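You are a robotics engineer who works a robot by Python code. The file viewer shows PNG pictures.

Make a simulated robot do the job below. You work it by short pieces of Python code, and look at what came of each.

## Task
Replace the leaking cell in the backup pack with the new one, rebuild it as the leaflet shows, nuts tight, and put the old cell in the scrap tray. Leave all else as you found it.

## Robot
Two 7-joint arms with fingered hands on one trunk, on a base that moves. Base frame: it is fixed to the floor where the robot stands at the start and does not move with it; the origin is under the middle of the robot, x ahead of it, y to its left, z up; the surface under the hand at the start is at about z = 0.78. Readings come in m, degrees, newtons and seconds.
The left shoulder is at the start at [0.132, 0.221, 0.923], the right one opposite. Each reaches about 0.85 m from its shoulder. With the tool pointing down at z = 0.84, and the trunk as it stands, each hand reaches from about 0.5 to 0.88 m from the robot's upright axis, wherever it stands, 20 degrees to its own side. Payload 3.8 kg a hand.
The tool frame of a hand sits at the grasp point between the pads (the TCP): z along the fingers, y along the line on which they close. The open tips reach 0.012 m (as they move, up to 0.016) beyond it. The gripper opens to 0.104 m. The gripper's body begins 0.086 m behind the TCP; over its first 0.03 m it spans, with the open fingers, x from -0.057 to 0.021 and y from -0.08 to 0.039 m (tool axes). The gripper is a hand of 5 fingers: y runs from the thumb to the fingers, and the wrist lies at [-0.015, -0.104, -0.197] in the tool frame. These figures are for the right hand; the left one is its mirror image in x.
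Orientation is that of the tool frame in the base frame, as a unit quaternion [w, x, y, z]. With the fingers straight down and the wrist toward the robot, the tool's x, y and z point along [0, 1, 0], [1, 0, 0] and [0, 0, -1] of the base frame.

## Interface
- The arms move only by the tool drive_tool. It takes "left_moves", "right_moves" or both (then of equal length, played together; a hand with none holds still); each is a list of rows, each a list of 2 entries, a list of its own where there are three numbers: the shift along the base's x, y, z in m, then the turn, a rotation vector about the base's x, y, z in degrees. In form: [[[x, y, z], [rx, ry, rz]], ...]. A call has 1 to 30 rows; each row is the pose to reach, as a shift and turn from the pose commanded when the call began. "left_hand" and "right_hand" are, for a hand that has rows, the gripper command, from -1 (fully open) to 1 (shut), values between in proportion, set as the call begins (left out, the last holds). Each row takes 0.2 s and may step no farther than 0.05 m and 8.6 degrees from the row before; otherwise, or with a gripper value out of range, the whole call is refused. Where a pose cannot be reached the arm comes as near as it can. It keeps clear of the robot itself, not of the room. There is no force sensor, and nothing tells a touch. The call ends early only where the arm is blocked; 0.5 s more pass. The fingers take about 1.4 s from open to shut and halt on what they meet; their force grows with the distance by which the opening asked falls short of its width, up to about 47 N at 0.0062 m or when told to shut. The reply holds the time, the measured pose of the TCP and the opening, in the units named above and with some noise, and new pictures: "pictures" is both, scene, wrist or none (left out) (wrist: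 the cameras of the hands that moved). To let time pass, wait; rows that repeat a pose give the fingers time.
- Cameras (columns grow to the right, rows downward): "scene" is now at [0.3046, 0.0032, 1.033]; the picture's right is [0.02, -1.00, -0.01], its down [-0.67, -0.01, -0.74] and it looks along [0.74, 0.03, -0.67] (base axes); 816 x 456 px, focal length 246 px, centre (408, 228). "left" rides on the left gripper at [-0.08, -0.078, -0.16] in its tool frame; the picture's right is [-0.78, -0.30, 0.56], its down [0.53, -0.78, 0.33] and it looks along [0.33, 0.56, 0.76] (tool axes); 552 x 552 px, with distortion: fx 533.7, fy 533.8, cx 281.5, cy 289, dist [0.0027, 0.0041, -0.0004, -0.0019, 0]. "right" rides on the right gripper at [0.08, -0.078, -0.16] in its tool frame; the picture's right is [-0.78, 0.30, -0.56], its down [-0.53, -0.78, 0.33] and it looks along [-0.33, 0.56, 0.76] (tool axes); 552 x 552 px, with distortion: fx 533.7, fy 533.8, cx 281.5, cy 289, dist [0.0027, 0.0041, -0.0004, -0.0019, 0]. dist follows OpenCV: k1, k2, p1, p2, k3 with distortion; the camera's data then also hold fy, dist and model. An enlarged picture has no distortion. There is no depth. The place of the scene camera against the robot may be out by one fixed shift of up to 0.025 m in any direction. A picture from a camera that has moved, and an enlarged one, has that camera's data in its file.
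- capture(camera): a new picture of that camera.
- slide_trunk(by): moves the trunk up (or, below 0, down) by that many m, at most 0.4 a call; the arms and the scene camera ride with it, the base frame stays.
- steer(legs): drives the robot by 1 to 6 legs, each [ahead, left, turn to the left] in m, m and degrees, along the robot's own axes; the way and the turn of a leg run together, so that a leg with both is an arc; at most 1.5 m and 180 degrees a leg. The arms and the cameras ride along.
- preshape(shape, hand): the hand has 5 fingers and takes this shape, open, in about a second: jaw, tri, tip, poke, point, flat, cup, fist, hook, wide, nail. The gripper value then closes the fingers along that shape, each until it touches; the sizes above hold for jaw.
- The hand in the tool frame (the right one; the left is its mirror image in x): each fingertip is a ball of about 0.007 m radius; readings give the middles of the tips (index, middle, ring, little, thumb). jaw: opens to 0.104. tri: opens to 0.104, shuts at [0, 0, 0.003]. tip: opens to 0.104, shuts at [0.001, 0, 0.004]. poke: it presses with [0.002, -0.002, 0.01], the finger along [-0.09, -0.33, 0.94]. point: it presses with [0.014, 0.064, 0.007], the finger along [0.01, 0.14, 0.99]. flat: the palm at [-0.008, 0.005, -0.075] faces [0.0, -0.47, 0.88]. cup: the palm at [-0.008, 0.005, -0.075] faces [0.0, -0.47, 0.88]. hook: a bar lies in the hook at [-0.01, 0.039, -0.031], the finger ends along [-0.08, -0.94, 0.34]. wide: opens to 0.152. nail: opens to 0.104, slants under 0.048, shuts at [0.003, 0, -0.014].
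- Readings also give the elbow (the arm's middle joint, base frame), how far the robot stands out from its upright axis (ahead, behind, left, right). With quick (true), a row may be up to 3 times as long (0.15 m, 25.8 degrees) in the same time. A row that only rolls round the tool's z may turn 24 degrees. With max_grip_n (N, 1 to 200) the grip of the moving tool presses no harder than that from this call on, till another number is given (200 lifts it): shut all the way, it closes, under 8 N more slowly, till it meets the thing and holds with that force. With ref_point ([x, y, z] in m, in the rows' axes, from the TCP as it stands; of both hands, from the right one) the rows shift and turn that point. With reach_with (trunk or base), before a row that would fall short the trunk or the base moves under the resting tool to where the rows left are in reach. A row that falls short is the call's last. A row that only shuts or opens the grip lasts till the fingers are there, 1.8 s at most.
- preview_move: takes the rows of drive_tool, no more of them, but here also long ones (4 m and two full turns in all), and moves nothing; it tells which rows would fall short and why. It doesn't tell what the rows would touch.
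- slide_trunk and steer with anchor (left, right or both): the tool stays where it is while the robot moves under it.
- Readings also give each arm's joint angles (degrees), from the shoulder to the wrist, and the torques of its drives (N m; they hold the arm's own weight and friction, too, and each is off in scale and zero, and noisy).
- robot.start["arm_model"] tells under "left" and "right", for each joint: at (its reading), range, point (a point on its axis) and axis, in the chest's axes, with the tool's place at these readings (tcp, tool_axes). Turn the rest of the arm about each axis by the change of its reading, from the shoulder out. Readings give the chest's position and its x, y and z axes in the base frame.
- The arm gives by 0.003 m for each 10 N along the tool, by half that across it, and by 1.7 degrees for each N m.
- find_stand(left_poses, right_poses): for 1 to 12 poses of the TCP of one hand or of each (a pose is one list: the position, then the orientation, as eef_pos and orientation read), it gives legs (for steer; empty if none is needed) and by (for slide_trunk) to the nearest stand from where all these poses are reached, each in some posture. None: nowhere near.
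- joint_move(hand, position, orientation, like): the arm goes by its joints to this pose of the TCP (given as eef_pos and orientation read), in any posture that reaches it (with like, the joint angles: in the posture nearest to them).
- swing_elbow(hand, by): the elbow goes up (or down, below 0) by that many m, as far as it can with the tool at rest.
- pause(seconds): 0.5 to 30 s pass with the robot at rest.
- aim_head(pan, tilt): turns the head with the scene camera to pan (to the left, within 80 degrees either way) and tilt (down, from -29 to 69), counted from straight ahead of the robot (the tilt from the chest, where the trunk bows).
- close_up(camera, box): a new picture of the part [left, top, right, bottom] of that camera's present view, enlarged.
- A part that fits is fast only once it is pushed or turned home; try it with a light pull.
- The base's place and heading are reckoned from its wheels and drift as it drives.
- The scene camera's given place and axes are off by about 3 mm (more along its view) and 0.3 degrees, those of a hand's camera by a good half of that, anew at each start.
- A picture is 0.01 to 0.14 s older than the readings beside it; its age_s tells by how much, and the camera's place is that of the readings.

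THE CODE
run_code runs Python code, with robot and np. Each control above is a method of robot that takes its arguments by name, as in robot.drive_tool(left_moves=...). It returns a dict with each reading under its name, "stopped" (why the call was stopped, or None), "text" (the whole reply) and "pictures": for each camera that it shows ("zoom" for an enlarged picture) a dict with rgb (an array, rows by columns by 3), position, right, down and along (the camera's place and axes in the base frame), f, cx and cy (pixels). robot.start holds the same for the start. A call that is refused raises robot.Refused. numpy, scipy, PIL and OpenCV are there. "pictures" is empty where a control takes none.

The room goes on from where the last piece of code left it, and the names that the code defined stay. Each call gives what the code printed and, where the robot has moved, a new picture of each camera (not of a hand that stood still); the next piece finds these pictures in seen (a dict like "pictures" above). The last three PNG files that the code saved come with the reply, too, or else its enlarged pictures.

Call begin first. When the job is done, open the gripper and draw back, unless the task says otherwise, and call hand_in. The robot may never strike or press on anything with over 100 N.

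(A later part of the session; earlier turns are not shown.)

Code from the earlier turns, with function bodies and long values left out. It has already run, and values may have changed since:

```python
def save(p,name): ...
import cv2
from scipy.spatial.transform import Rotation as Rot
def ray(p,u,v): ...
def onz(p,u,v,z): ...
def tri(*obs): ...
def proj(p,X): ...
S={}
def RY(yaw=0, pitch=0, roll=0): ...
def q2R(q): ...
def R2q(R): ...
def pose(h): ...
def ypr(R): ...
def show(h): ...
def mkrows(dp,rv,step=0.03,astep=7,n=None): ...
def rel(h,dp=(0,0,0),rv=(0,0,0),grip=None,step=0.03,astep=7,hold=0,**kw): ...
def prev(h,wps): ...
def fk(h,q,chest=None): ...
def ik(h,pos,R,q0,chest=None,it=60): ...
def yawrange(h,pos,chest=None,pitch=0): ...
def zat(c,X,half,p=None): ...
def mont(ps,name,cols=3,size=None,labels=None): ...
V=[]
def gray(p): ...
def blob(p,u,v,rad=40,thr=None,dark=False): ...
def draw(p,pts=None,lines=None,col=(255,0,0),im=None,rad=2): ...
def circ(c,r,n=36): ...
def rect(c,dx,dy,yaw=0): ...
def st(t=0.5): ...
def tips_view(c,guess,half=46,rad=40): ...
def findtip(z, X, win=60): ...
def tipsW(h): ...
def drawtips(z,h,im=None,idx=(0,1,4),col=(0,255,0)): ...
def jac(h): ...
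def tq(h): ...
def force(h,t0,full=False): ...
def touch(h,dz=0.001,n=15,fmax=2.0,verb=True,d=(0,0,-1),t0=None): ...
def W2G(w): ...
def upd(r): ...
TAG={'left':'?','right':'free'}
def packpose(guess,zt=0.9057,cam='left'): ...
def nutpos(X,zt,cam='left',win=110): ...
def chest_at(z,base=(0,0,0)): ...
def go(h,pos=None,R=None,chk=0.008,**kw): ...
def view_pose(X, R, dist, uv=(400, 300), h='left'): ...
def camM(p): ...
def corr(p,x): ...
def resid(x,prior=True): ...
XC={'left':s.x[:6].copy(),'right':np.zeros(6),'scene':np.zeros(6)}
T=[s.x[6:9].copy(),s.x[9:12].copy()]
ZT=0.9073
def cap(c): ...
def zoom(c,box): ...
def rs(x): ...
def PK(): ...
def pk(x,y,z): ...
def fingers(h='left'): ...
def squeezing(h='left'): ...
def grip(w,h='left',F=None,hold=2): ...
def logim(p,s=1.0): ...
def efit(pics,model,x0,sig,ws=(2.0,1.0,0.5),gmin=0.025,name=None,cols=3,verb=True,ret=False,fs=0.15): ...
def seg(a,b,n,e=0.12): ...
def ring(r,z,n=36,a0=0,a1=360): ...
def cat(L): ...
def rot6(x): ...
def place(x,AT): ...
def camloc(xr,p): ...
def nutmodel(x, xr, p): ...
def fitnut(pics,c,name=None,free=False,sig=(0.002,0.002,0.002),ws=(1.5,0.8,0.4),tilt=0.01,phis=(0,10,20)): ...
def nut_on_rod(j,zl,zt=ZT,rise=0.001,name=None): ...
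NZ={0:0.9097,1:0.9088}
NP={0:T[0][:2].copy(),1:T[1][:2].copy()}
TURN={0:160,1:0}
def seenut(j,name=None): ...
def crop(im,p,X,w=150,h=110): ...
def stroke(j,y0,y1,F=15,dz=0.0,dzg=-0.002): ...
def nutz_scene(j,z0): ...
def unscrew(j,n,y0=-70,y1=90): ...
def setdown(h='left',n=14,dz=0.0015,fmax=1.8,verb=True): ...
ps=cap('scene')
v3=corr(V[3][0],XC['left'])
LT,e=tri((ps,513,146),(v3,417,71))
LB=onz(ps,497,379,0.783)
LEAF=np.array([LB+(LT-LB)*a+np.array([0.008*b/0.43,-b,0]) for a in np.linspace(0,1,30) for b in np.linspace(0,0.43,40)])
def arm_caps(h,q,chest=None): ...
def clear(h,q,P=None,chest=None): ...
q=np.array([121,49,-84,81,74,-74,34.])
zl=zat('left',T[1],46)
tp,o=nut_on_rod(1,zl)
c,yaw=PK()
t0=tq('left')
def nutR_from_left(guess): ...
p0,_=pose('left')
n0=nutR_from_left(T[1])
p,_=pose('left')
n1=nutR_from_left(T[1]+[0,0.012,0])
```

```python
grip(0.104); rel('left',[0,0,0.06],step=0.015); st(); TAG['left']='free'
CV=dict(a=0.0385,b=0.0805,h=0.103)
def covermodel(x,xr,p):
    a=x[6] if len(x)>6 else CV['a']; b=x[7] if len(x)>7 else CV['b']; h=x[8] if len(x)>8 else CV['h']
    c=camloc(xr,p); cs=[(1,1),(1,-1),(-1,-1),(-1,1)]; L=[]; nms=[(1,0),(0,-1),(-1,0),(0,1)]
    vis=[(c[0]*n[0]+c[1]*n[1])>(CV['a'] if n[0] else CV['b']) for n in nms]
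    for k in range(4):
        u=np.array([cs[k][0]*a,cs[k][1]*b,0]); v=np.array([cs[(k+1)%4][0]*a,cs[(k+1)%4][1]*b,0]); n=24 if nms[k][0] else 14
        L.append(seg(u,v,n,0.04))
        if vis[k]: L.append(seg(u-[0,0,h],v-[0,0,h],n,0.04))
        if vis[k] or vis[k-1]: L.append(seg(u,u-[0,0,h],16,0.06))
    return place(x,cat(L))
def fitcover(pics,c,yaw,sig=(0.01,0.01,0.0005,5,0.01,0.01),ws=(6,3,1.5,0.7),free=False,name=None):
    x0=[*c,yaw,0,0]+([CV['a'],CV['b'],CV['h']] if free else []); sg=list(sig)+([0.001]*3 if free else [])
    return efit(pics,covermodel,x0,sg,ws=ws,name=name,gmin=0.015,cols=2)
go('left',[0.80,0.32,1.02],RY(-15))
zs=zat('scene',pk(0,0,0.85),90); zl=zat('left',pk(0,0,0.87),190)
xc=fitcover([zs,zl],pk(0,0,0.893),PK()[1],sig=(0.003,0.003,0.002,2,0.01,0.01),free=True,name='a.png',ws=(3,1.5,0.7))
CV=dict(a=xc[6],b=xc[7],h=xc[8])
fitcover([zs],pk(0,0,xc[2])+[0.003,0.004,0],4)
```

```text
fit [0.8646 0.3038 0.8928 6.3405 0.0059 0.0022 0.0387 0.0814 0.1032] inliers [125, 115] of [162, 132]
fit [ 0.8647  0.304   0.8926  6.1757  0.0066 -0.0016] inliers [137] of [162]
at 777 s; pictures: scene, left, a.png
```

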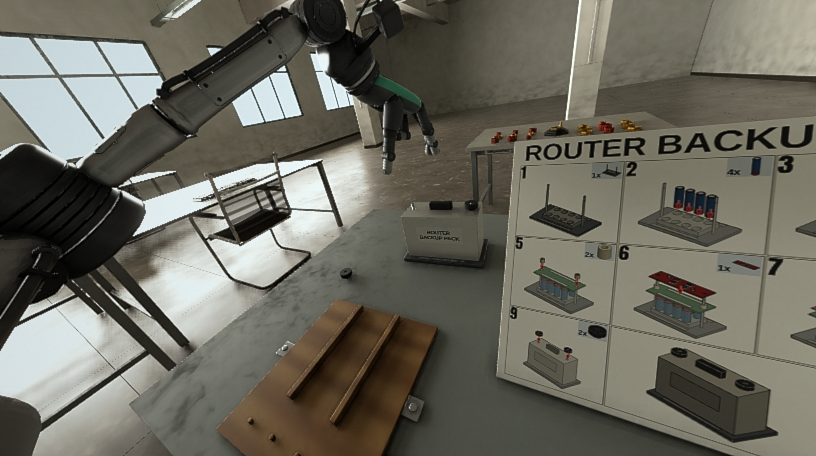

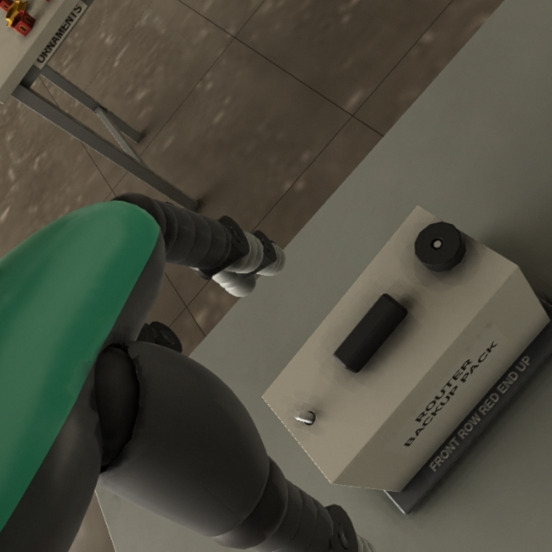

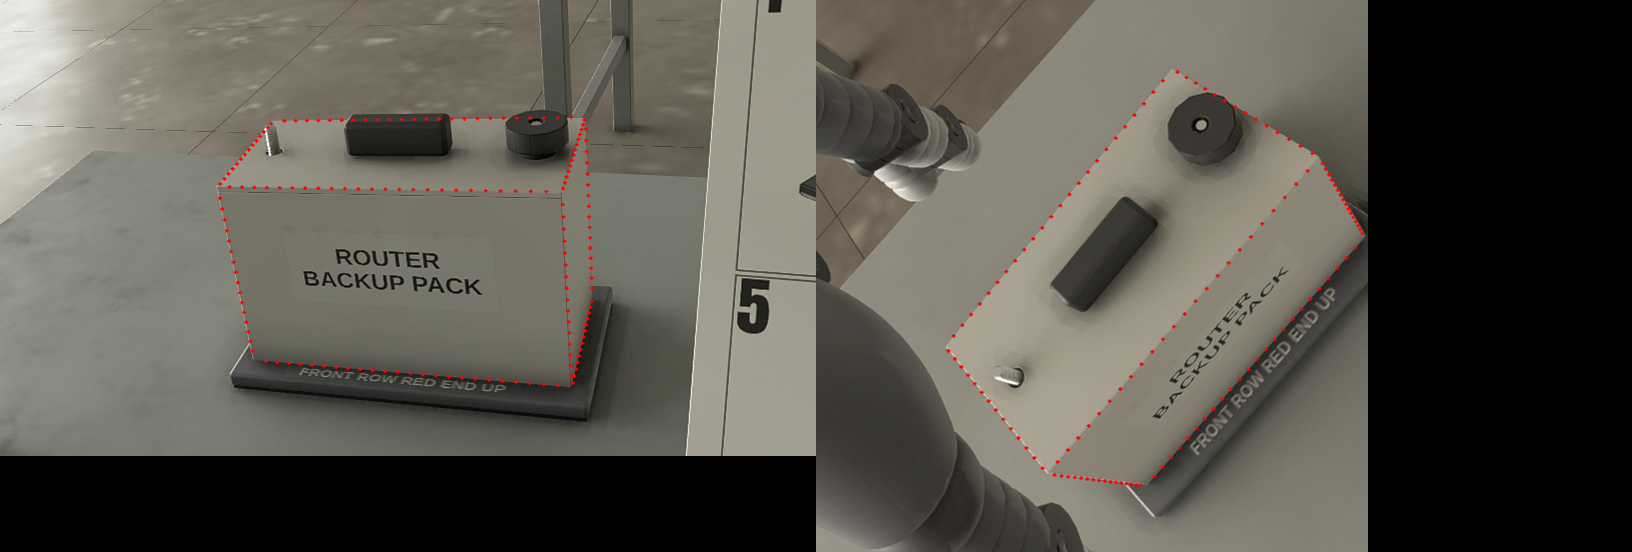

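```python
def setT(c,yaw):
    d=Rot.from_euler('z',yaw,degrees=True).apply([0,0.065,0]); T[0]=np.array([c[0]+d[0],c[1]+d[1],ZT]); T[1]=np.array([c[0]-d[0],c[1]-d[1],ZT]); NP[0]=T[0][:2].copy(); NP[1]=T[1][:2].copy()
grip(0.042); NZ[1]=0.9087
go('left',[*NP[1],0.935],RY(-60)); go('left',[*NP[1],0.909],RY(-60),step=0.01); o=seenut(1)
go('left',[*NP[1],0.9065],RY(-60),fix=2,tol=0.0007,atol=0.6); t0=tq('left'); TAG['left']='?'
grip(0.030,hold=1); grip(0.021,F=15); st(); print(S['left_width'],force('left',t0).round(1))
c,yaw=xc[:3].copy(),xc[3]; ims=[]
for i in range(5):
    d=Rot.from_euler('z',yaw+ (yaw-6)*1.0,degrees=True).apply([0,0.02,0]); t1=tq('left')
    rel('left',d,step=0.003); F=force('left',t1); st()
    zs=zat('scene',c+d-[0,0,0.04],90); x=fitcover([zs],[*(c+d)[:2],0.8927],yaw,name='a.png'); print(F.round(1),S['left_eef_pos'],S['left_width'])
    moved=np.linalg.norm(x[:2]-c[:2]); c,yaw=x[:3].copy(),x[3]
    if moved<0.012 or abs(yaw-6)>10: print('check'); break
setT(c,yaw)
```

```text
nut [0.873  0.2392 0.9079] phi 5.1 tilt [-0. -0.] [] [63, 61]
0.0207 [-1.2  2.1 -0. ]
fit [ 0.8637  0.3182  0.8922  5.8757  0.0008 -0.0012] inliers [70] of [162]
[  3.3 -12.5   1.8] [0.8741, 0.2538, 0.9108] 0.0228
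fit [ 0.8601  0.3341  0.8921  5.492   0.0013 -0.0013] inliers [68] of [162]
[-1.9 -7.9  0.5] [0.8698, 0.2696, 0.912] 0.0222
fit [ 0.8546  0.3535  0.8924  2.4062 -0.0003 -0.0028] inliers [65] of [162]
[ 0.8 16.4  1.2] [0.8706, 0.2995, 0.9121] 0.0197
fit [ 0.8535  0.3742  0.8925  2.4727  0.0016 -0.0026] inliers [58] of [162]
[-0.4 -0.3  0.4] [0.8716, 0.3165, 0.9122] 0.0204
fit [ 0.8524  0.3952  0.8928  2.0181  0.0016 -0.0009] inliers [57] of [162]
[-4.3 -1.6 -5.5] [0.8688, 0.3369, 0.9079] 0.0204
at 801 s; pictures: scene, left, a.png
```

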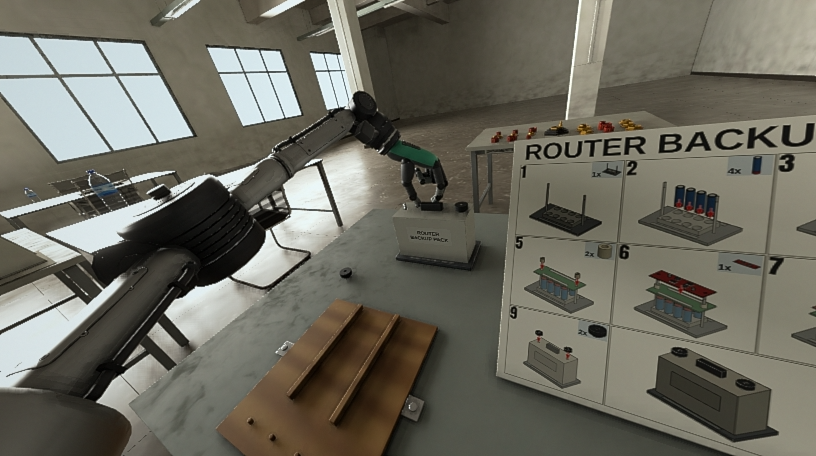

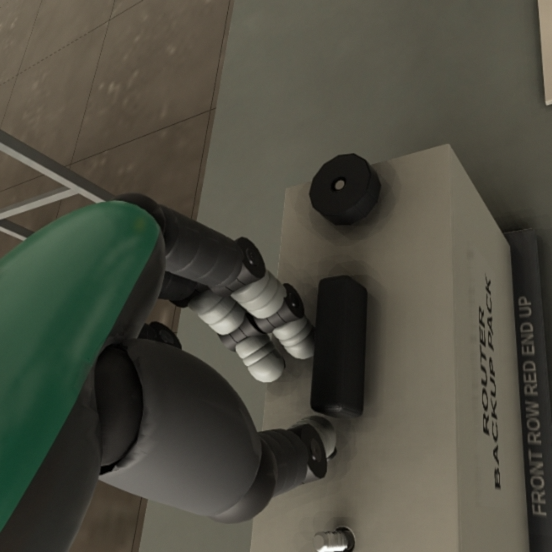

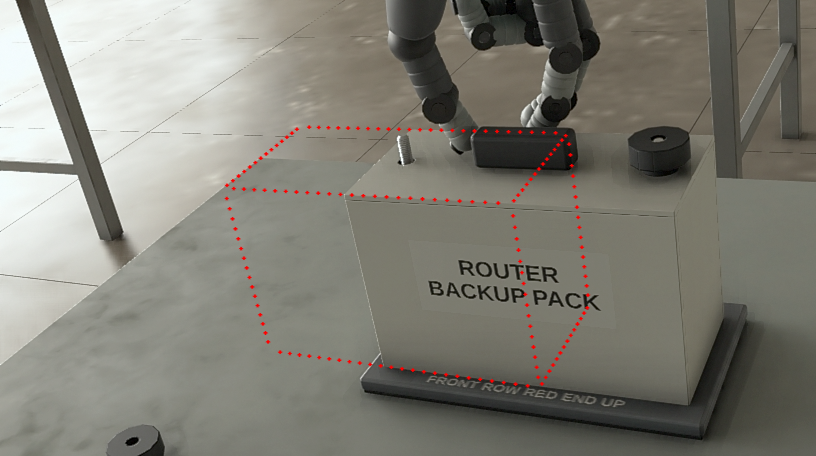

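```python
rel('left',[0,0,0.035],step=0.007); grip(0.104); st(); TAG['left']='free'
go('left',[0.80,0.34,1.02],RY(-15))
ps=zat('scene',[0.86,0.33,0.85],90)
mont([ps],'b.png')
pl=cap('left'); mont([pl],'c.png')
best=None
for dy in(0.31,0.32,0.33,0.34,0.35):
    for dx in(0.845,0.855,0.865):
        o=efit([ps],covermodel,[dx,dy,0.8927,3,0,0],(0.01,0.01,0.0005,5,0.01,0.01),ws=(6,3,1.5,0.7),gmin=0.015,verb=False,ret=True)
        if best is None or o[2][0]>best[2][0]: best=o
print(best[0],best[2]); xc=best[0]
zl=zat('left',xc[:3]-[0,0,0.02],190); xc=fitcover([ps,zl],xc[:3],xc[3],sig=(0.003,0.003,0.002,2,0.01,0.01),name='a.png',ws=(3,1.5,0.7)); setT(xc[:3],xc[3])
```

```text
[ 0.8556  0.3216  0.8926  2.403   0.0035 -0.0043] [132]
fit [0.8533 0.321  0.8938 2.5658 0.0012 0.0024] inliers [110, 88] of [162, 132]
at 817 s; pictures: scene, left, b.png, c.png, a.png
```

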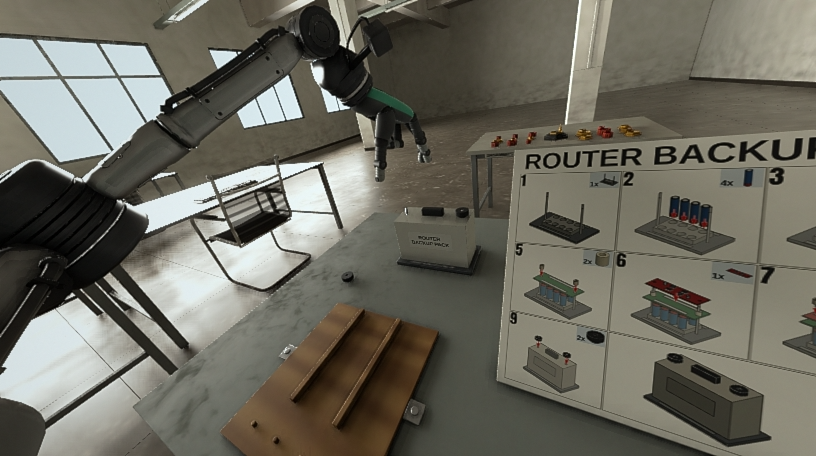

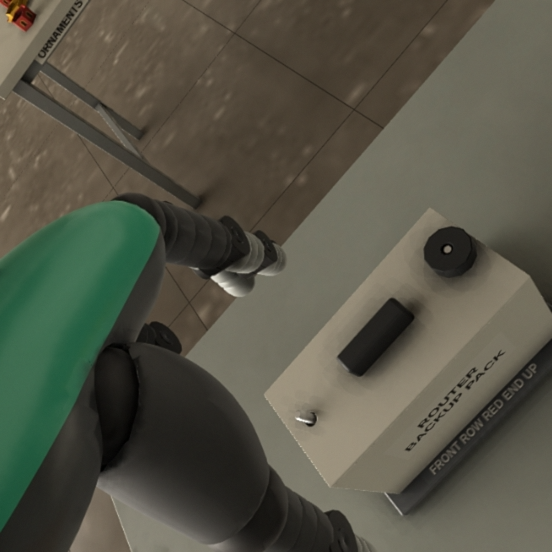

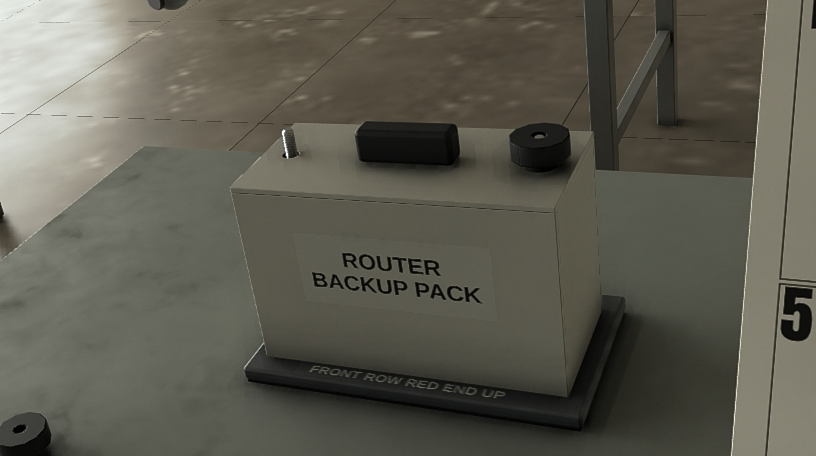

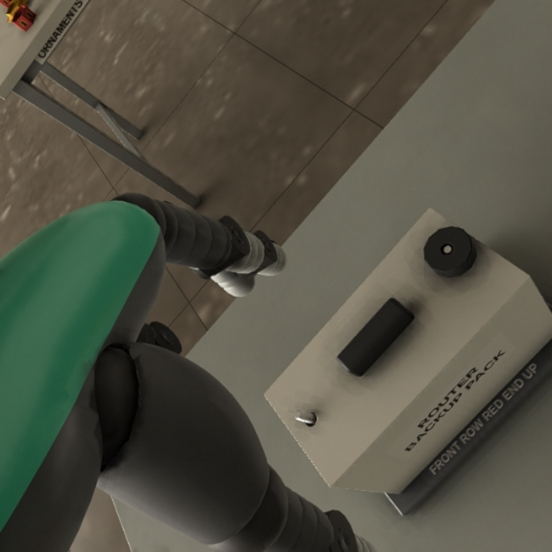

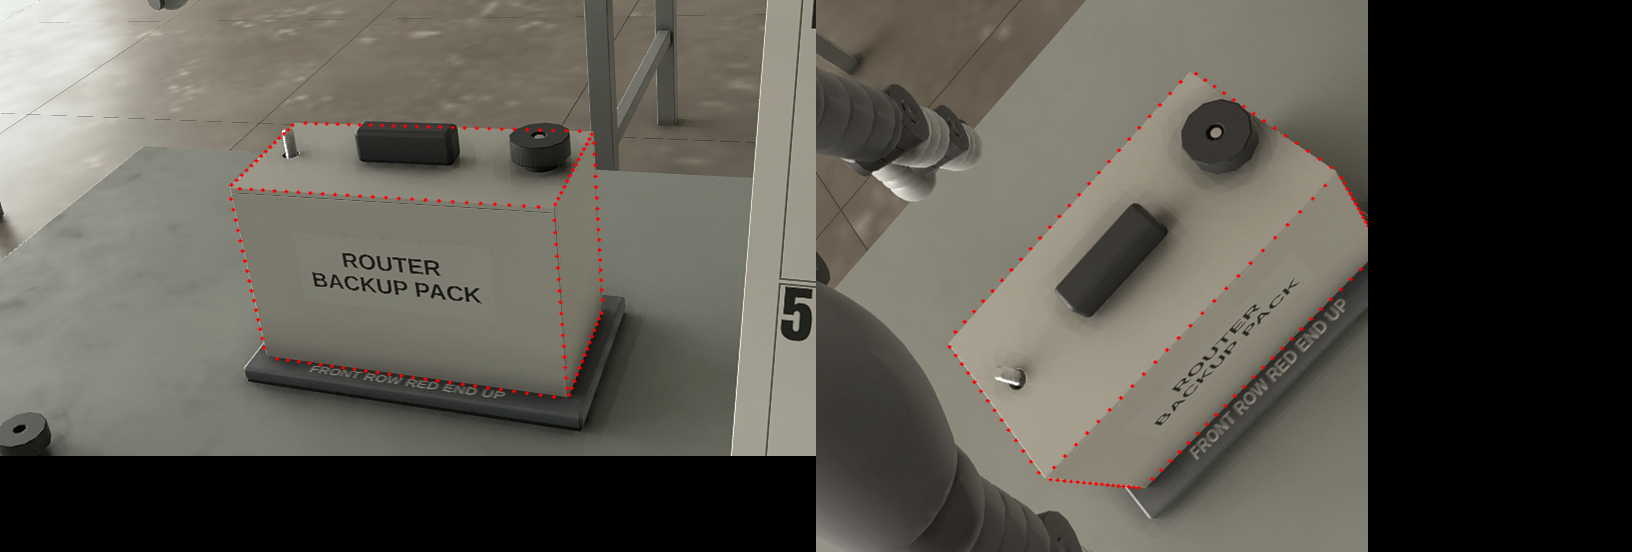

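```python
ims=[]
for pos,yw in(([0.80,0.30,0.975],-5),([0.80,0.36,0.975],-55)):
    go('left',pos,RY(yw)); pl=cap('left'); zs=zat('scene',pl['position']+[0,0.02,0.01],90); M=camM(pl)
    L=[]
    for d in(0,-0.04):
        L.append([pl['position']+M@[a*0.02,b*0.02,d] for a,b in((1,1),(1,-1),(-1,-1),(-1,1),(1,1))])
    ims.append(draw(zs,[pl['position']],lines=L))
mont(ims,'a.png',cols=2)
```

```text
at 827 s; pictures: scene, left, a.png
```

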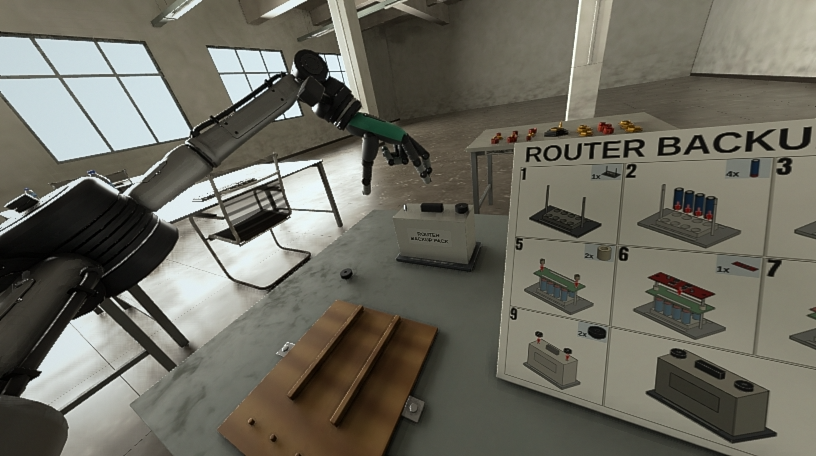

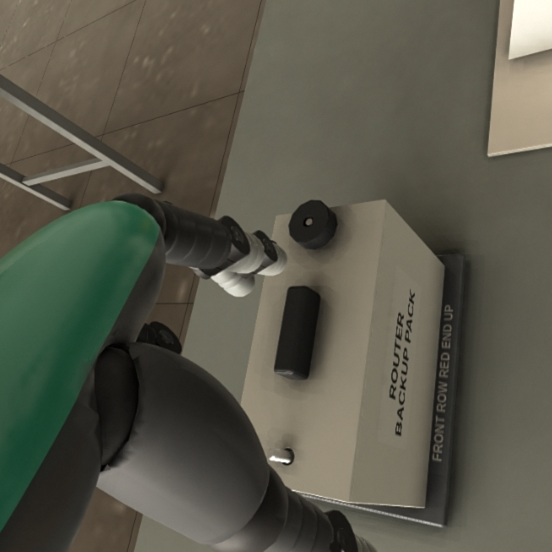

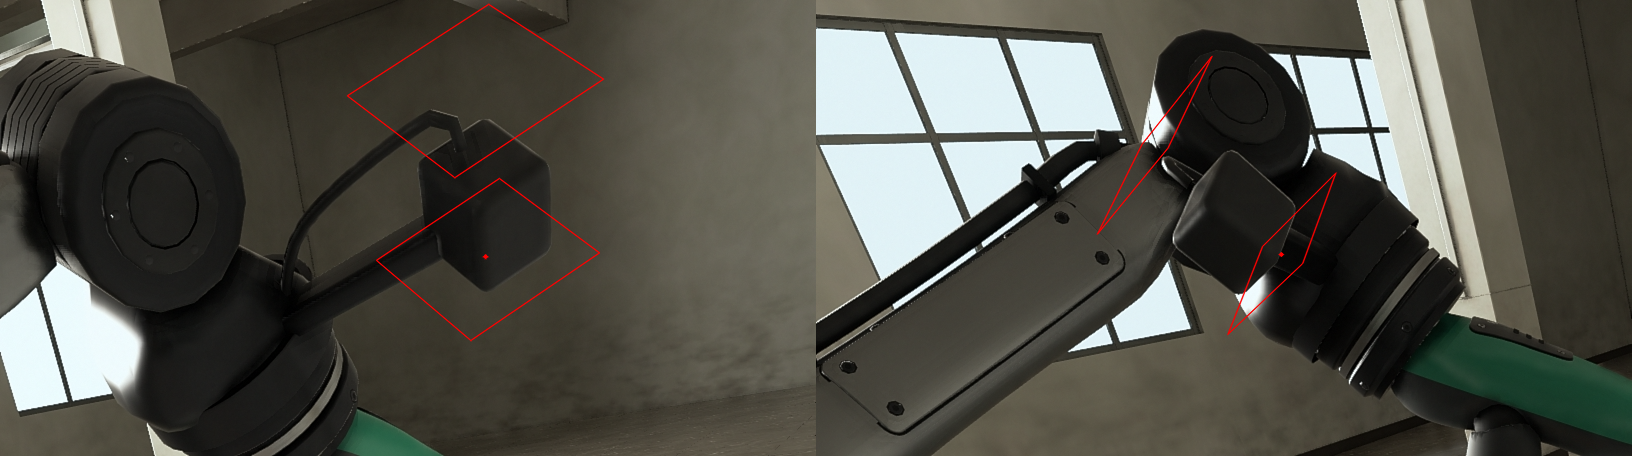

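```python
def arm_caps(h,q,chest=None):
    p,Rm,pts,ax=fk(h,q,chest); s=1 if h=='left' else -1
    cam=p+Rm@(np.array([-0.08*s,-0.078,-0.16])-0.013*np.array([0.33*s,0.56,0.76])); palm=p+Rm@[0.015*s,-0.02,-0.10]
    return [('upper',pts[1],pts[3],0.05),('elbow',pts[3],pts[3],0.08),('fore',pts[3],pts[5],0.036),('wrist',pts[5],pts[6],0.045),('hand',pts[6],palm,0.042),('cam',cam,cam,0.021),('fing',palm,p,0.05)]
go('left',[0.80,0.34,1.02],RY(-15))
zl=zat('left',T[1],46); tp,o=nut_on_rod(1,zl); print(tp); NP[1]=tp[:2].copy(); T[1]=tp
for z in(0.907,0.85):
    qq=np.array([116,42,-77,45,112,-85,-55.])
    for y in range(-80,100,10):
        qq,ok=ik('left',np.array([*NP[1],z]),RY(y),qq); print(y,ok,clear('left',qq),end=' | ')
    print()
print(prev('left',[([*NP[1],0.907],RY(-80)),([*NP[1],0.907],RY(-70)),([*NP[1],0.907],RY(50))]).split('\n')[0])
```

```text
nut [0.8578 0.2571 0.9094] phi 7.0 tilt [-0. -0.] [] [72]
[0.8578 0.257  0.9073]
-80 True (0.125, 'fing') | -70 True (0.124, 'fing') | -60 True (0.122, 'fing') | -50 True (0.106, 'cam') | -40 True (0.086, 'cam') | -30 True (0.066, 'cam') | -20 True (0.047, 'cam') | -10 True (0.031, 'cam') | 0 True (0.02, 'cam') | 10 True (0.021, 'cam') | 20 True (0.033, 'cam') | 30 True (0.042, 'wrist') | 40 True (0.031, 'wrist') | 50 True (0.024, 'wrist') | 60 True (0.022, 'wrist') | 70 True (0.026, 'wrist') | 80 True (0.029, 'fore') | 90 True (0.026, 'fore') | 
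-80 True (0.144, 'fing') | -70 True (0.141, 'cam') | -60 True (0.122, 'cam') | -50 True (0.101, 'cam') | -40 True (0.08, 'cam') | -30 True (0.06, 'cam') | -20 True (0.04, 'cam') | -10 True (0.023, 'cam') | 0 True (0.014, 'cam') | 10 True (0.018, 'cam') | 20 True (0.031, 'cam') | 30 True (0.026, 'wrist') | 40 True (0.01, 'wrist') | 50 True (-0.002, 'wrist') | 60 True (-0.004, 'wrist') | 70 True (0.004, 'wrist') | 80 True (0.006, 'fore') | 90 True (0.007, 'fore') | 
every row is in reach
at 834 s; pictures: scene, left, 1173_zoom.png
```

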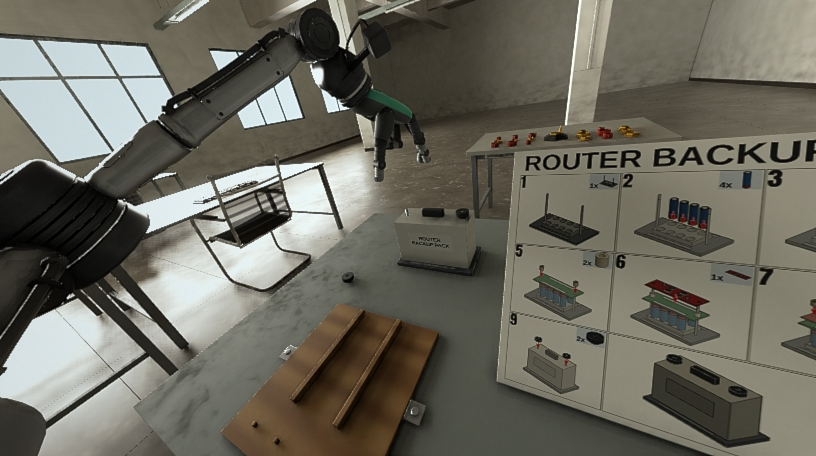

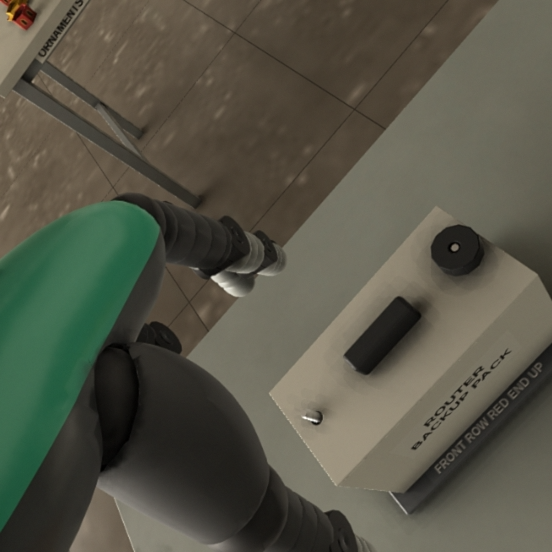

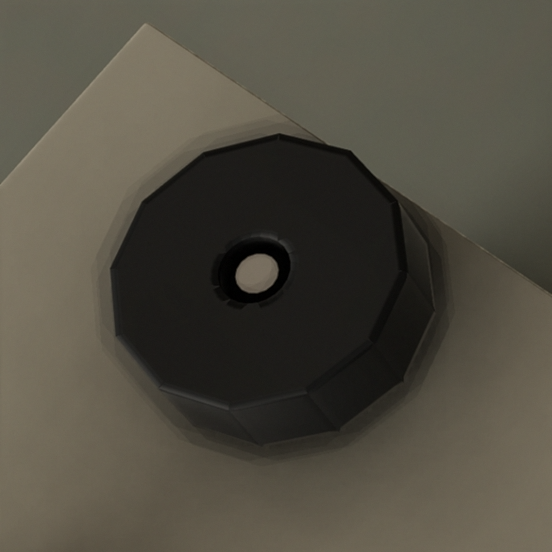

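```python
def phi_now(j,c=None):
    c=[*NP[j],NZ[j]] if c is None else c; zl=zat('left',np.array(c)-[0,0,0.004],70)
    return fitnut([zl],c,sig=(0.002,0.002,0.0005),ws=(2,1,0.5))
TIGHT={}
for j,X in ((1,T[1]),):
    go('left',view_pose(X,RY(-20,8),0.24,(360,330)),RY(-20,8)); zl=zat('left',X,46); tp,o=nut_on_rod(j,zl); TIGHT[j]=(zl,o[0][2]-ZT,o[0][3]%30); print(TIGHT[j][1:])
grip(0.042)
go('left',[*NP[1],0.935],RY(-45)); go('left',[*NP[1],0.909],RY(-45),step=0.01); o=seenut(1)
go('left',[*NP[1],0.9066],RY(-45),fix=2,tol=0.0007,atol=0.6); t0=tq('left'); TAG['left']='?'
grip(0.030,hold=1); grip(0.021,F=15); st(); print(S['left_width'],force('left',t0).round(1))
for d in(0,-8,-8,-8,8,8,8,8,8,8):
    if d: rel('left',rv=[0,0,d],astep=4); st()
    print('yaw',ypr(pose('left')[1])[0].round(1),S['left_width'],S['left_joint torques'][4:],end=' '); phi_now(1)
grip(0.042)
```

```text
nut [0.8588 0.2562 0.9092] phi 5.5 tilt [-0. -0.] [] [64]
(np.float64(0.0019077960649704906), np.float64(5.532623065462017))
nut [0.8616 0.2569 0.9077] phi 2.6 tilt [-0. -0.] [] [56, 61]
0.0237 [-2.   2.5  0.1]
yaw -45.0 0.0237 [0.53, 1.26, -0.18] nut [0.8608 0.257  0.9089] phi 8.0 tilt [-0. -0.] [] [66]
yaw -52.9 0.0222 [0.8, 0.64, -0.14] nut [0.8591 0.2569 0.909 ] phi 7.2 tilt [ 0. -0.] [] [67]
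yaw -60.9 0.0219 [0.69, 0.57, -0.17] nut [0.8604 0.2558 0.9087] phi 6.9 tilt [ 0. -0.] [] [67]
yaw -68.8 0.0228 [0.57, 0.34, -0.25] nut [0.8619 0.2568 0.9085] phi 6.1 tilt [-0. -0.] [] [67]
yaw -60.8 0.0204 [0.69, 0.41, -0.18] nut [0.8602 0.2574 0.9081] phi 6.6 tilt [-0. -0.] [] [71]
yaw -53.3 0.0222 [0.84, 0.36, -0.13] nut [0.8598 0.2589 0.9084] phi 10.4 tilt [ 0. -0.] [] [63]
yaw -45.0 0.0206 [0.79, 0.8, -0.12] nut [0.8606 0.2567 0.9086] phi 17.4 tilt [ 0. -0.] [] [70]
yaw -37.2 0.0211 [0.59, 0.89, -0.1] nut [0.86   0.2573 0.9084] phi 19.0 tilt [ 0. -0.] [] [67]
yaw -29.2 0.0216 [0.21, 1.18, -0.12] nut [0.8604 0.2581 0.9086] phi 18.3 tilt [ 0. -0.] [] [65]
yaw -21.2 0.0211 [-0.08, 1.1, -0.2] nut [0.8602 0.2568 0.908 ] phi 17.4 tilt [-0. -0.] [] [60]
at 868 s; pictures: scene, left, 1227_zoom.png, 1231_zoom.png, 1235_zoom.png
```

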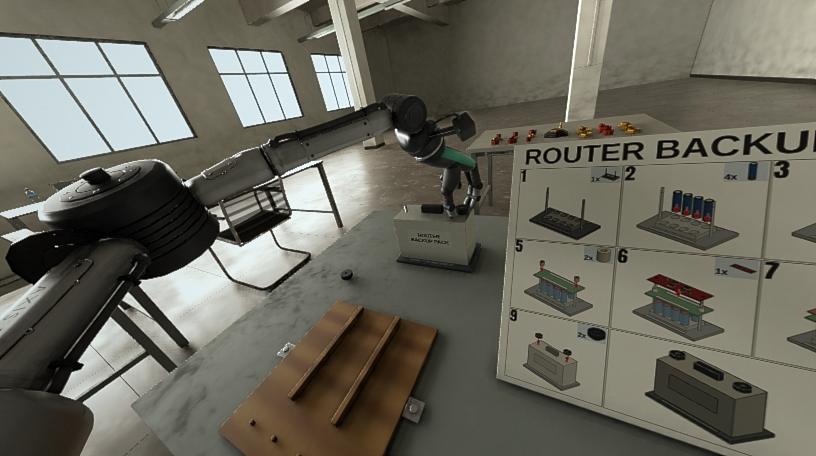

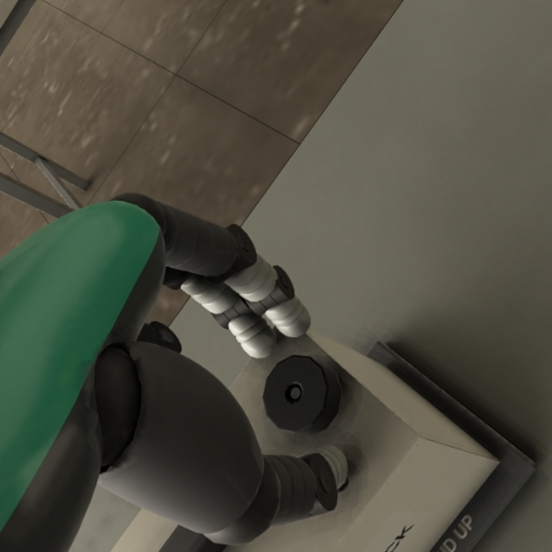

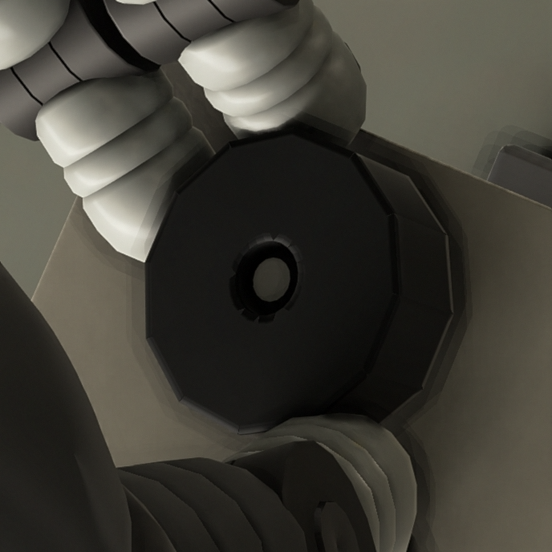

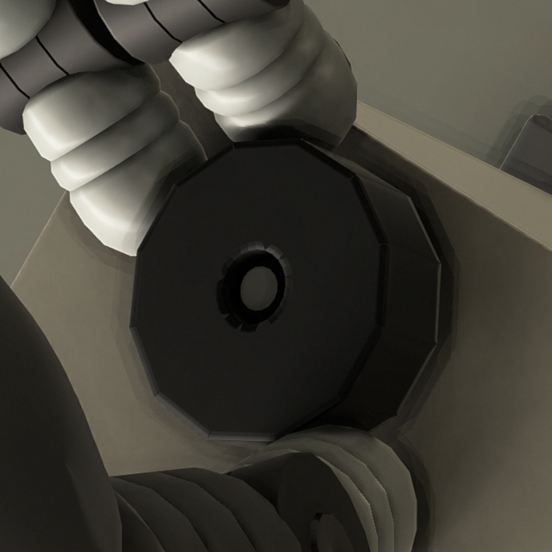

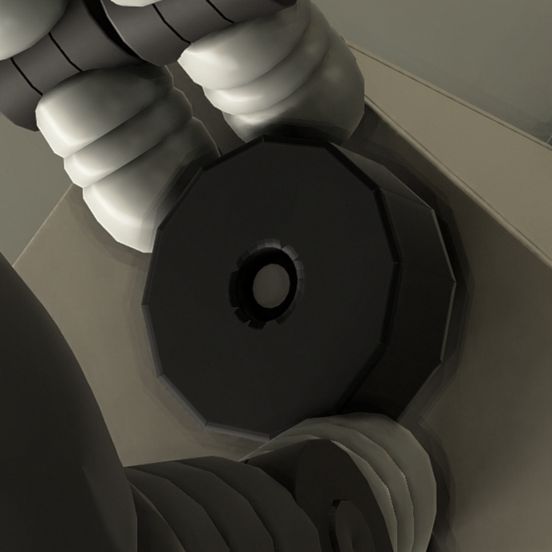

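```python
def seenut(j,usez=True):
    c=np.array([*NP[j],NZ[j]]); zl=zat('left',c-[0,0,0.004],70)
    o=fitnut([zl],c,sig=(0.003,0.003,0.0002),ws=(2.5,1.2,0.6,0.4))
    if o[2][0]<35: raise RuntimeError('nut not seen well')
    NP[j]=o[0][:2].copy(); return o
NZ[1]=0.9087; TURN[1]=11
go('left',[*NP[1],0.909],RY(-70),astep=8); o=seenut(1)
go('left',[*NP[1],0.9062],RY(-70),fix=2,tol=0.0007,atol=0.6); t0=tq('left')
grip(0.030,hold=1); grip(0.018,F=25); st(); print(S['left_width'],fingers(),force('left',t0).round(1))
ims=[]
for d in(0,10,10,10,10,10,10):
    if d: rel('left',rv=[0,0,d],astep=5); st()
    print('yaw',ypr(pose('left')[1])[0].round(1),S['left_width'],S['left_eef_pos'],end=' '); o=phi_now(1); ims.append(cv2.resize(o[1][0],(400,400)))
grip(0.042); mont(ims,'a.png',cols=4)
```

```text
nut [0.859  0.2579 0.9087] phi 18.4 tilt [-0. -0.] [] [65]
0.0206 [[-0.0093, 0.0168, 0.0037], [0.0089, 0.0175, 0.0044], [-0.0017, -0.0161, 0.0015]] [ 1.4 -1.6 -1.4]
yaw -70.3 0.0206 [0.8578, 0.2579, 0.9072] nut [0.8605 0.2576 0.9092] phi 18.4 tilt [-0. -0.] [] [56]
yaw -60.1 0.0195 [0.8584, 0.2573, 0.9076] nut [0.8605 0.2572 0.9097] phi 22.2 tilt [-0. -0.] [] [50]
yaw -50.2 0.0212 [0.8581, 0.2571, 0.9073] nut [0.8592 0.2569 0.9082] phi 4.2 tilt [-0. -0.] [] [56]
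yaw -40.2 0.0197 [0.8578, 0.2572, 0.9074] nut [0.8596 0.2571 0.9089] phi 15.9 tilt [ 0. -0.] [] [58]
yaw -30.2 0.0201 [0.8578, 0.2567, 0.9074] nut [0.8588 0.2574 0.9087] phi 24.5 tilt [-0. -0.] [] [60]
yaw -20.0 0.0192 [0.8585, 0.2563, 0.9077] nut [0.8598 0.2571 0.9085] phi 4.1 tilt [-0. -0.] [] [60]
yaw -10.0 0.0199 [0.8585, 0.2562, 0.9064] nut [0.8603 0.2574 0.908 ] phi 15.1 tilt [-0. -0.] [] [55]
at 888 s; pictures: scene, left, a.png
```

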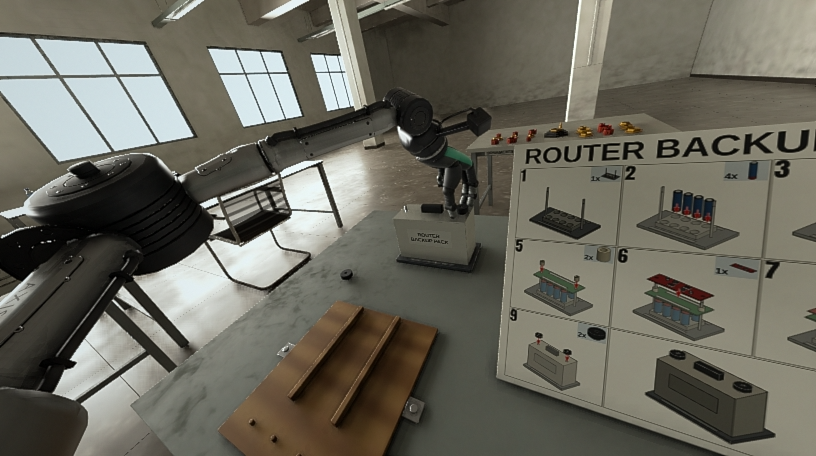

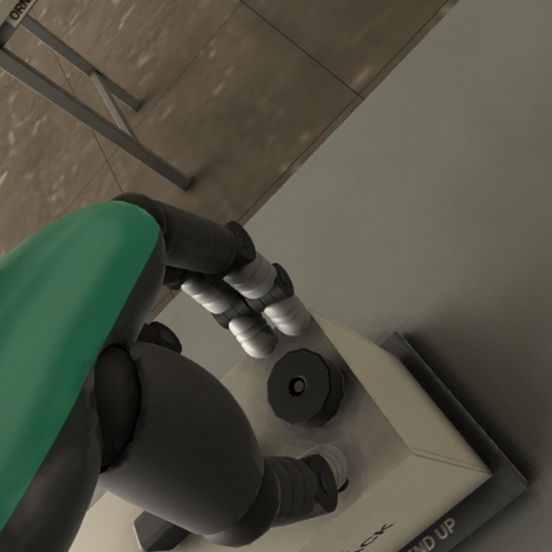

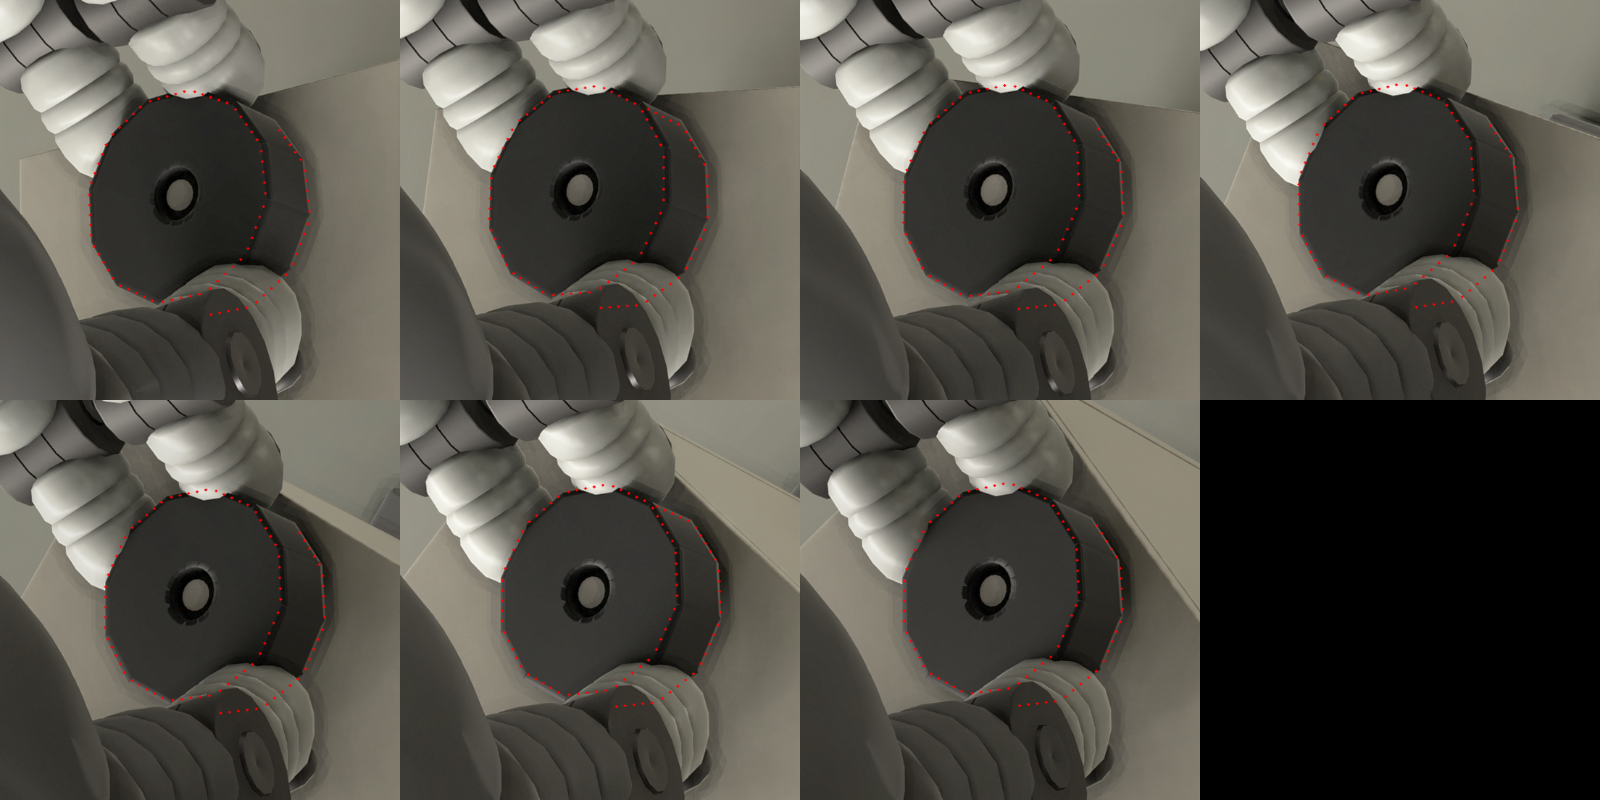

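```python
TURN[1]+=57
def stroke(j,y0,y1,F=20,dzg=-0.0025,w=0.020):
    go('left',[*NP[j],NZ[j]+dzg+0.002],RY(y0),astep=8)
    o=seenut(j)
    go('left',[*NP[j],NZ[j]+dzg],RY(y0),fix=1,tol=0.0009,atol=0.8)
    grip(0.030,hold=1); grip(w,F=F); w0=S['left_width']; dz=0.0008*(y1-y0)/360
    rel('left',[0,0,dz],rv=[0,0,y1-y0],astep=7); st()
    TURN[j]+=y1-y0; NZ[j]+=dz
    print('  stroke',j,'turn',TURN[j],'w',w0,S['left_width'],'tcp',S['left_eef_pos'],'clear',clear('left',S['left_joint angles']))
    return o
def pulltest(j,up=0.004):
    p1,_=pose('left'); o1=phi_now(j); off=o1[0][:3]-p1; t1=tq('left')
    rel('left',[0,0,up],step=0.002); F=force('left',t1); st(); p2,_=pose('left')
    c=p2+off-[0,0,up/2]; zl=zat('left',c-[0,0,0.004],70)
    o2=fitnut([zl],c,sig=(0.0002,0.0002,0.004),ws=(2.5,1.2,0.5)); slip=(p2+off)[2]-o2[0][2]
    print('   pull F',F.round(1),'hand up',round((p2-p1)[2]*1000,1),'slip',round(slip*1000,1)); return slip<0.0012 and (p2-p1)[2]>0.0025 and F[2]>-1.5
def unscrew(j,n,y0,y1,test_from=1450):
    for i in range(n):
        o=stroke(j,y0,y1)
        if TURN[j]>=test_from and pulltest(j): return True
        grip(0.042)
    return False
print(unscrew(1,6,-75,45))
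go('left',None,RY(-60),astep=8); o2,zs=nutz_scene(1,NZ[1]); print(NZ[1]); mont([zs],'a.png')
```

```text
nut [0.8618 0.2561 0.909 ] phi 12.6 tilt [-0. -0.] [] [55]
  stroke 1 turn 188 w 0.0213 0.0212 tcp [0.8588, 0.2558, 0.907] clear (0.027, 'wrist')
nut [0.8607 0.2559 0.9092] phi 24.7 tilt [-0. -0.] [] [58]
  stroke 1 turn 308 w 0.0224 0.0228 tcp [0.8586, 0.2551, 0.9061] clear (0.026, 'wrist')
nut [0.861  0.2571 0.9094] phi 15.6 tilt [-0. -0.] [] [61]
  stroke 1 turn 428 w 0.0208 0.02 tcp [0.8607, 0.2556, 0.9069] clear (0.027, 'wrist')
nut [0.8616 0.2559 0.9097] phi 11.2 tilt [-0. -0.] [] [57]
  stroke 1 turn 548 w 0.02 0.0205 tcp [0.8611, 0.2563, 0.9071] clear (0.028, 'wrist')
nut [0.8608 0.2572 0.91  ] phi 29.5 tilt [-0. -0.] [] [59]
  stroke 1 turn 668 w 0.0204 0.021 tcp [0.8595, 0.2559, 0.9062] clear (0.026, 'wrist')
nut [0.86   0.2568 0.9102] phi 22.6 tilt [-0. -0.] [] [64]
  stroke 1 turn 788 w 0.0206 0.021 tcp [0.8592, 0.2565, 0.9077] clear (0.028, 'wrist')
False
nut [0.8603 0.2559 0.9106] phi 29.4 tilt [-0. -0.] [] [60]
0.9102999999999998
at 981 s; pictures: scene, left, a.png
```

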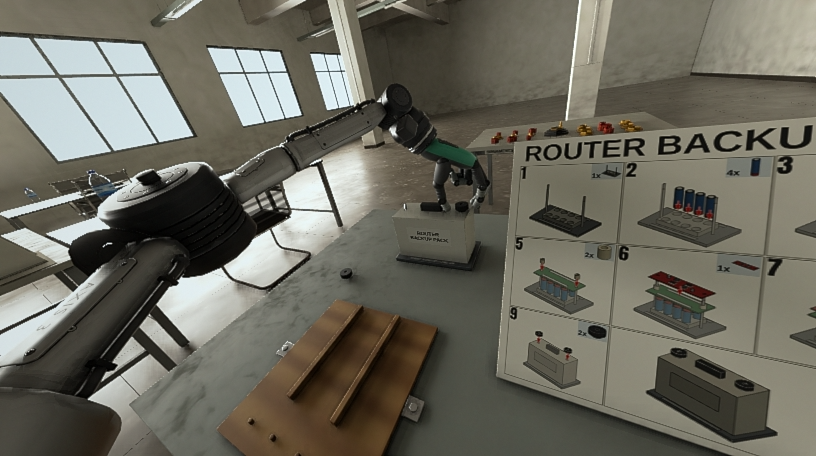

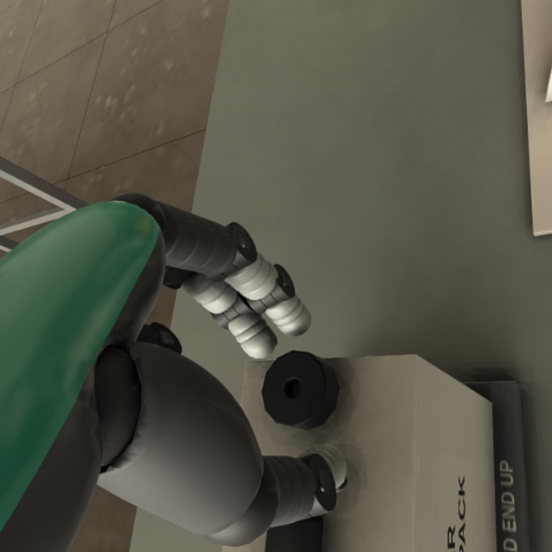

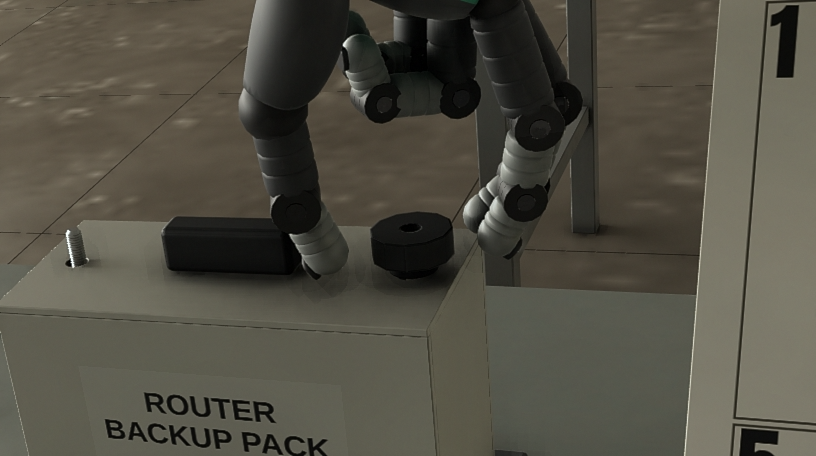

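```python
def unscrew(j,n,y0,y1,test_from=1450):
    for i in range(n):
        o=stroke(j,y0,y1)
        if TURN[j]>=test_from and pulltest(j): return True
        grip(0.039)
    return False
fr=unscrew(1,10,-72,45,test_from=1550); print(fr)
mont([zat('scene',[*NP[1],NZ[1]],68)],'a.png')
```

```text
nut [0.861  0.2555 0.9106] phi 6.9 tilt [-0. -0.] [] [62]
  stroke 1 turn 905 w 0.0212 0.0197 tcp [0.8609, 0.2536, 0.9078] clear (0.027, 'wrist')
nut [0.8606 0.257  0.9108] phi 1.8 tilt [-0. -0.] [] [62]
  stroke 1 turn 1022 w 0.0208 0.0198 tcp [0.8587, 0.2572, 0.908] clear (0.028, 'wrist')
nut [0.8609 0.2561 0.911 ] phi 13.8 tilt [-0. -0.] [] [62]
  stroke 1 turn 1139 w 0.0211 0.0209 tcp [0.8606, 0.2553, 0.9113] clear (0.028, 'wrist')
nut [0.8616 0.2567 0.9112] phi 3.7 tilt [-0. -0.] [] [63]
  stroke 1 turn 1256 w 0.0203 0.0203 tcp [0.861, 0.257, 0.9097] clear (0.029, 'wrist')
nut [0.8614 0.2559 0.9116] phi 25.0 tilt [-0. -0.] [] [56]
  stroke 1 turn 1373 w 0.0208 0.0188 tcp [0.8614, 0.2558, 0.9088] clear (0.029, 'wrist')
nut [0.8609 0.2575 0.9118] phi 10.2 tilt [-0. -0.] [] [59]
  stroke 1 turn 1490 w 0.0223 0.0193 tcp [0.8587, 0.2559, 0.9114] clear (0.029, 'wrist')
nut [0.8613 0.2575 0.9121] phi 6.9 tilt [-0. -0.] [] [60]
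  stroke 1 turn 1607 w 0.0228 0.0218 tcp [0.8604, 0.2575, 0.9102] clear (0.029, 'wrist')
nut [0.8609 0.2572 0.9126] phi 24.3 tilt [0. 0.] [] [56]
nut [0.8605 0.2579 0.9107] phi 15.9 tilt [ 0. -0.] [] [33]
   pull F [ 1.5  0.4 -0.8] hand up 2.6 slip 4.4
nut [0.8603 0.2559 0.9123] phi 26.0 tilt [-0. -0.] [] [58]
  stroke 1 turn 1724 w 0.0212 0.0216 tcp [0.8599, 0.2559, 0.9088] clear (0.028, 'wrist')
nut [0.8607 0.2566 0.9132] phi 25.4 tilt [ 0. -0.] [] [59]
nut [0.8612 0.2572 0.9157] phi 25.1 tilt [0. 0.] [] [65]
   pull F [-1.7 -0.6 -1.3] hand up 3.8 slip 1.3
nut [0.8632 0.2552 0.9126] phi 2.0 tilt [-0. -0.] [] [58]
  stroke 1 turn 1841 w 0.019 0.0208 tcp [0.8643, 0.2545, 0.9099] clear (0.031, 'wrist')
nut [0.8611 0.2563 0.9126] phi 29.6 tilt [-0. -0.] [] [35]
nut [0.8623 0.2575 0.915 ] phi 28.3 tilt [-0.  0.] [] [51]
   pull F [ 0.4  0.3 -1.2] hand up 4.4 slip 1.9
nut [0.8617 0.2563 0.9129] phi 2.3 tilt [-0. -0.] [] [60]
  stroke 1 turn 1958 w 0.0198 0.02 tcp [0.8605, 0.2571, 0.9081] clear (0.031, 'wrist')
nut [0.8602 0.2558 0.9132] phi 20.3 tilt [ 0. -0.] [] [61]
nut [0.8598 0.2564 0.913 ] phi 8.1 tilt [0. 0.] [] [49]
   pull F [ 2.6 -0.4 -0.4] hand up 5.3 slip 5.5
False
at 1137 s; pictures: scene, left, a.png
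```

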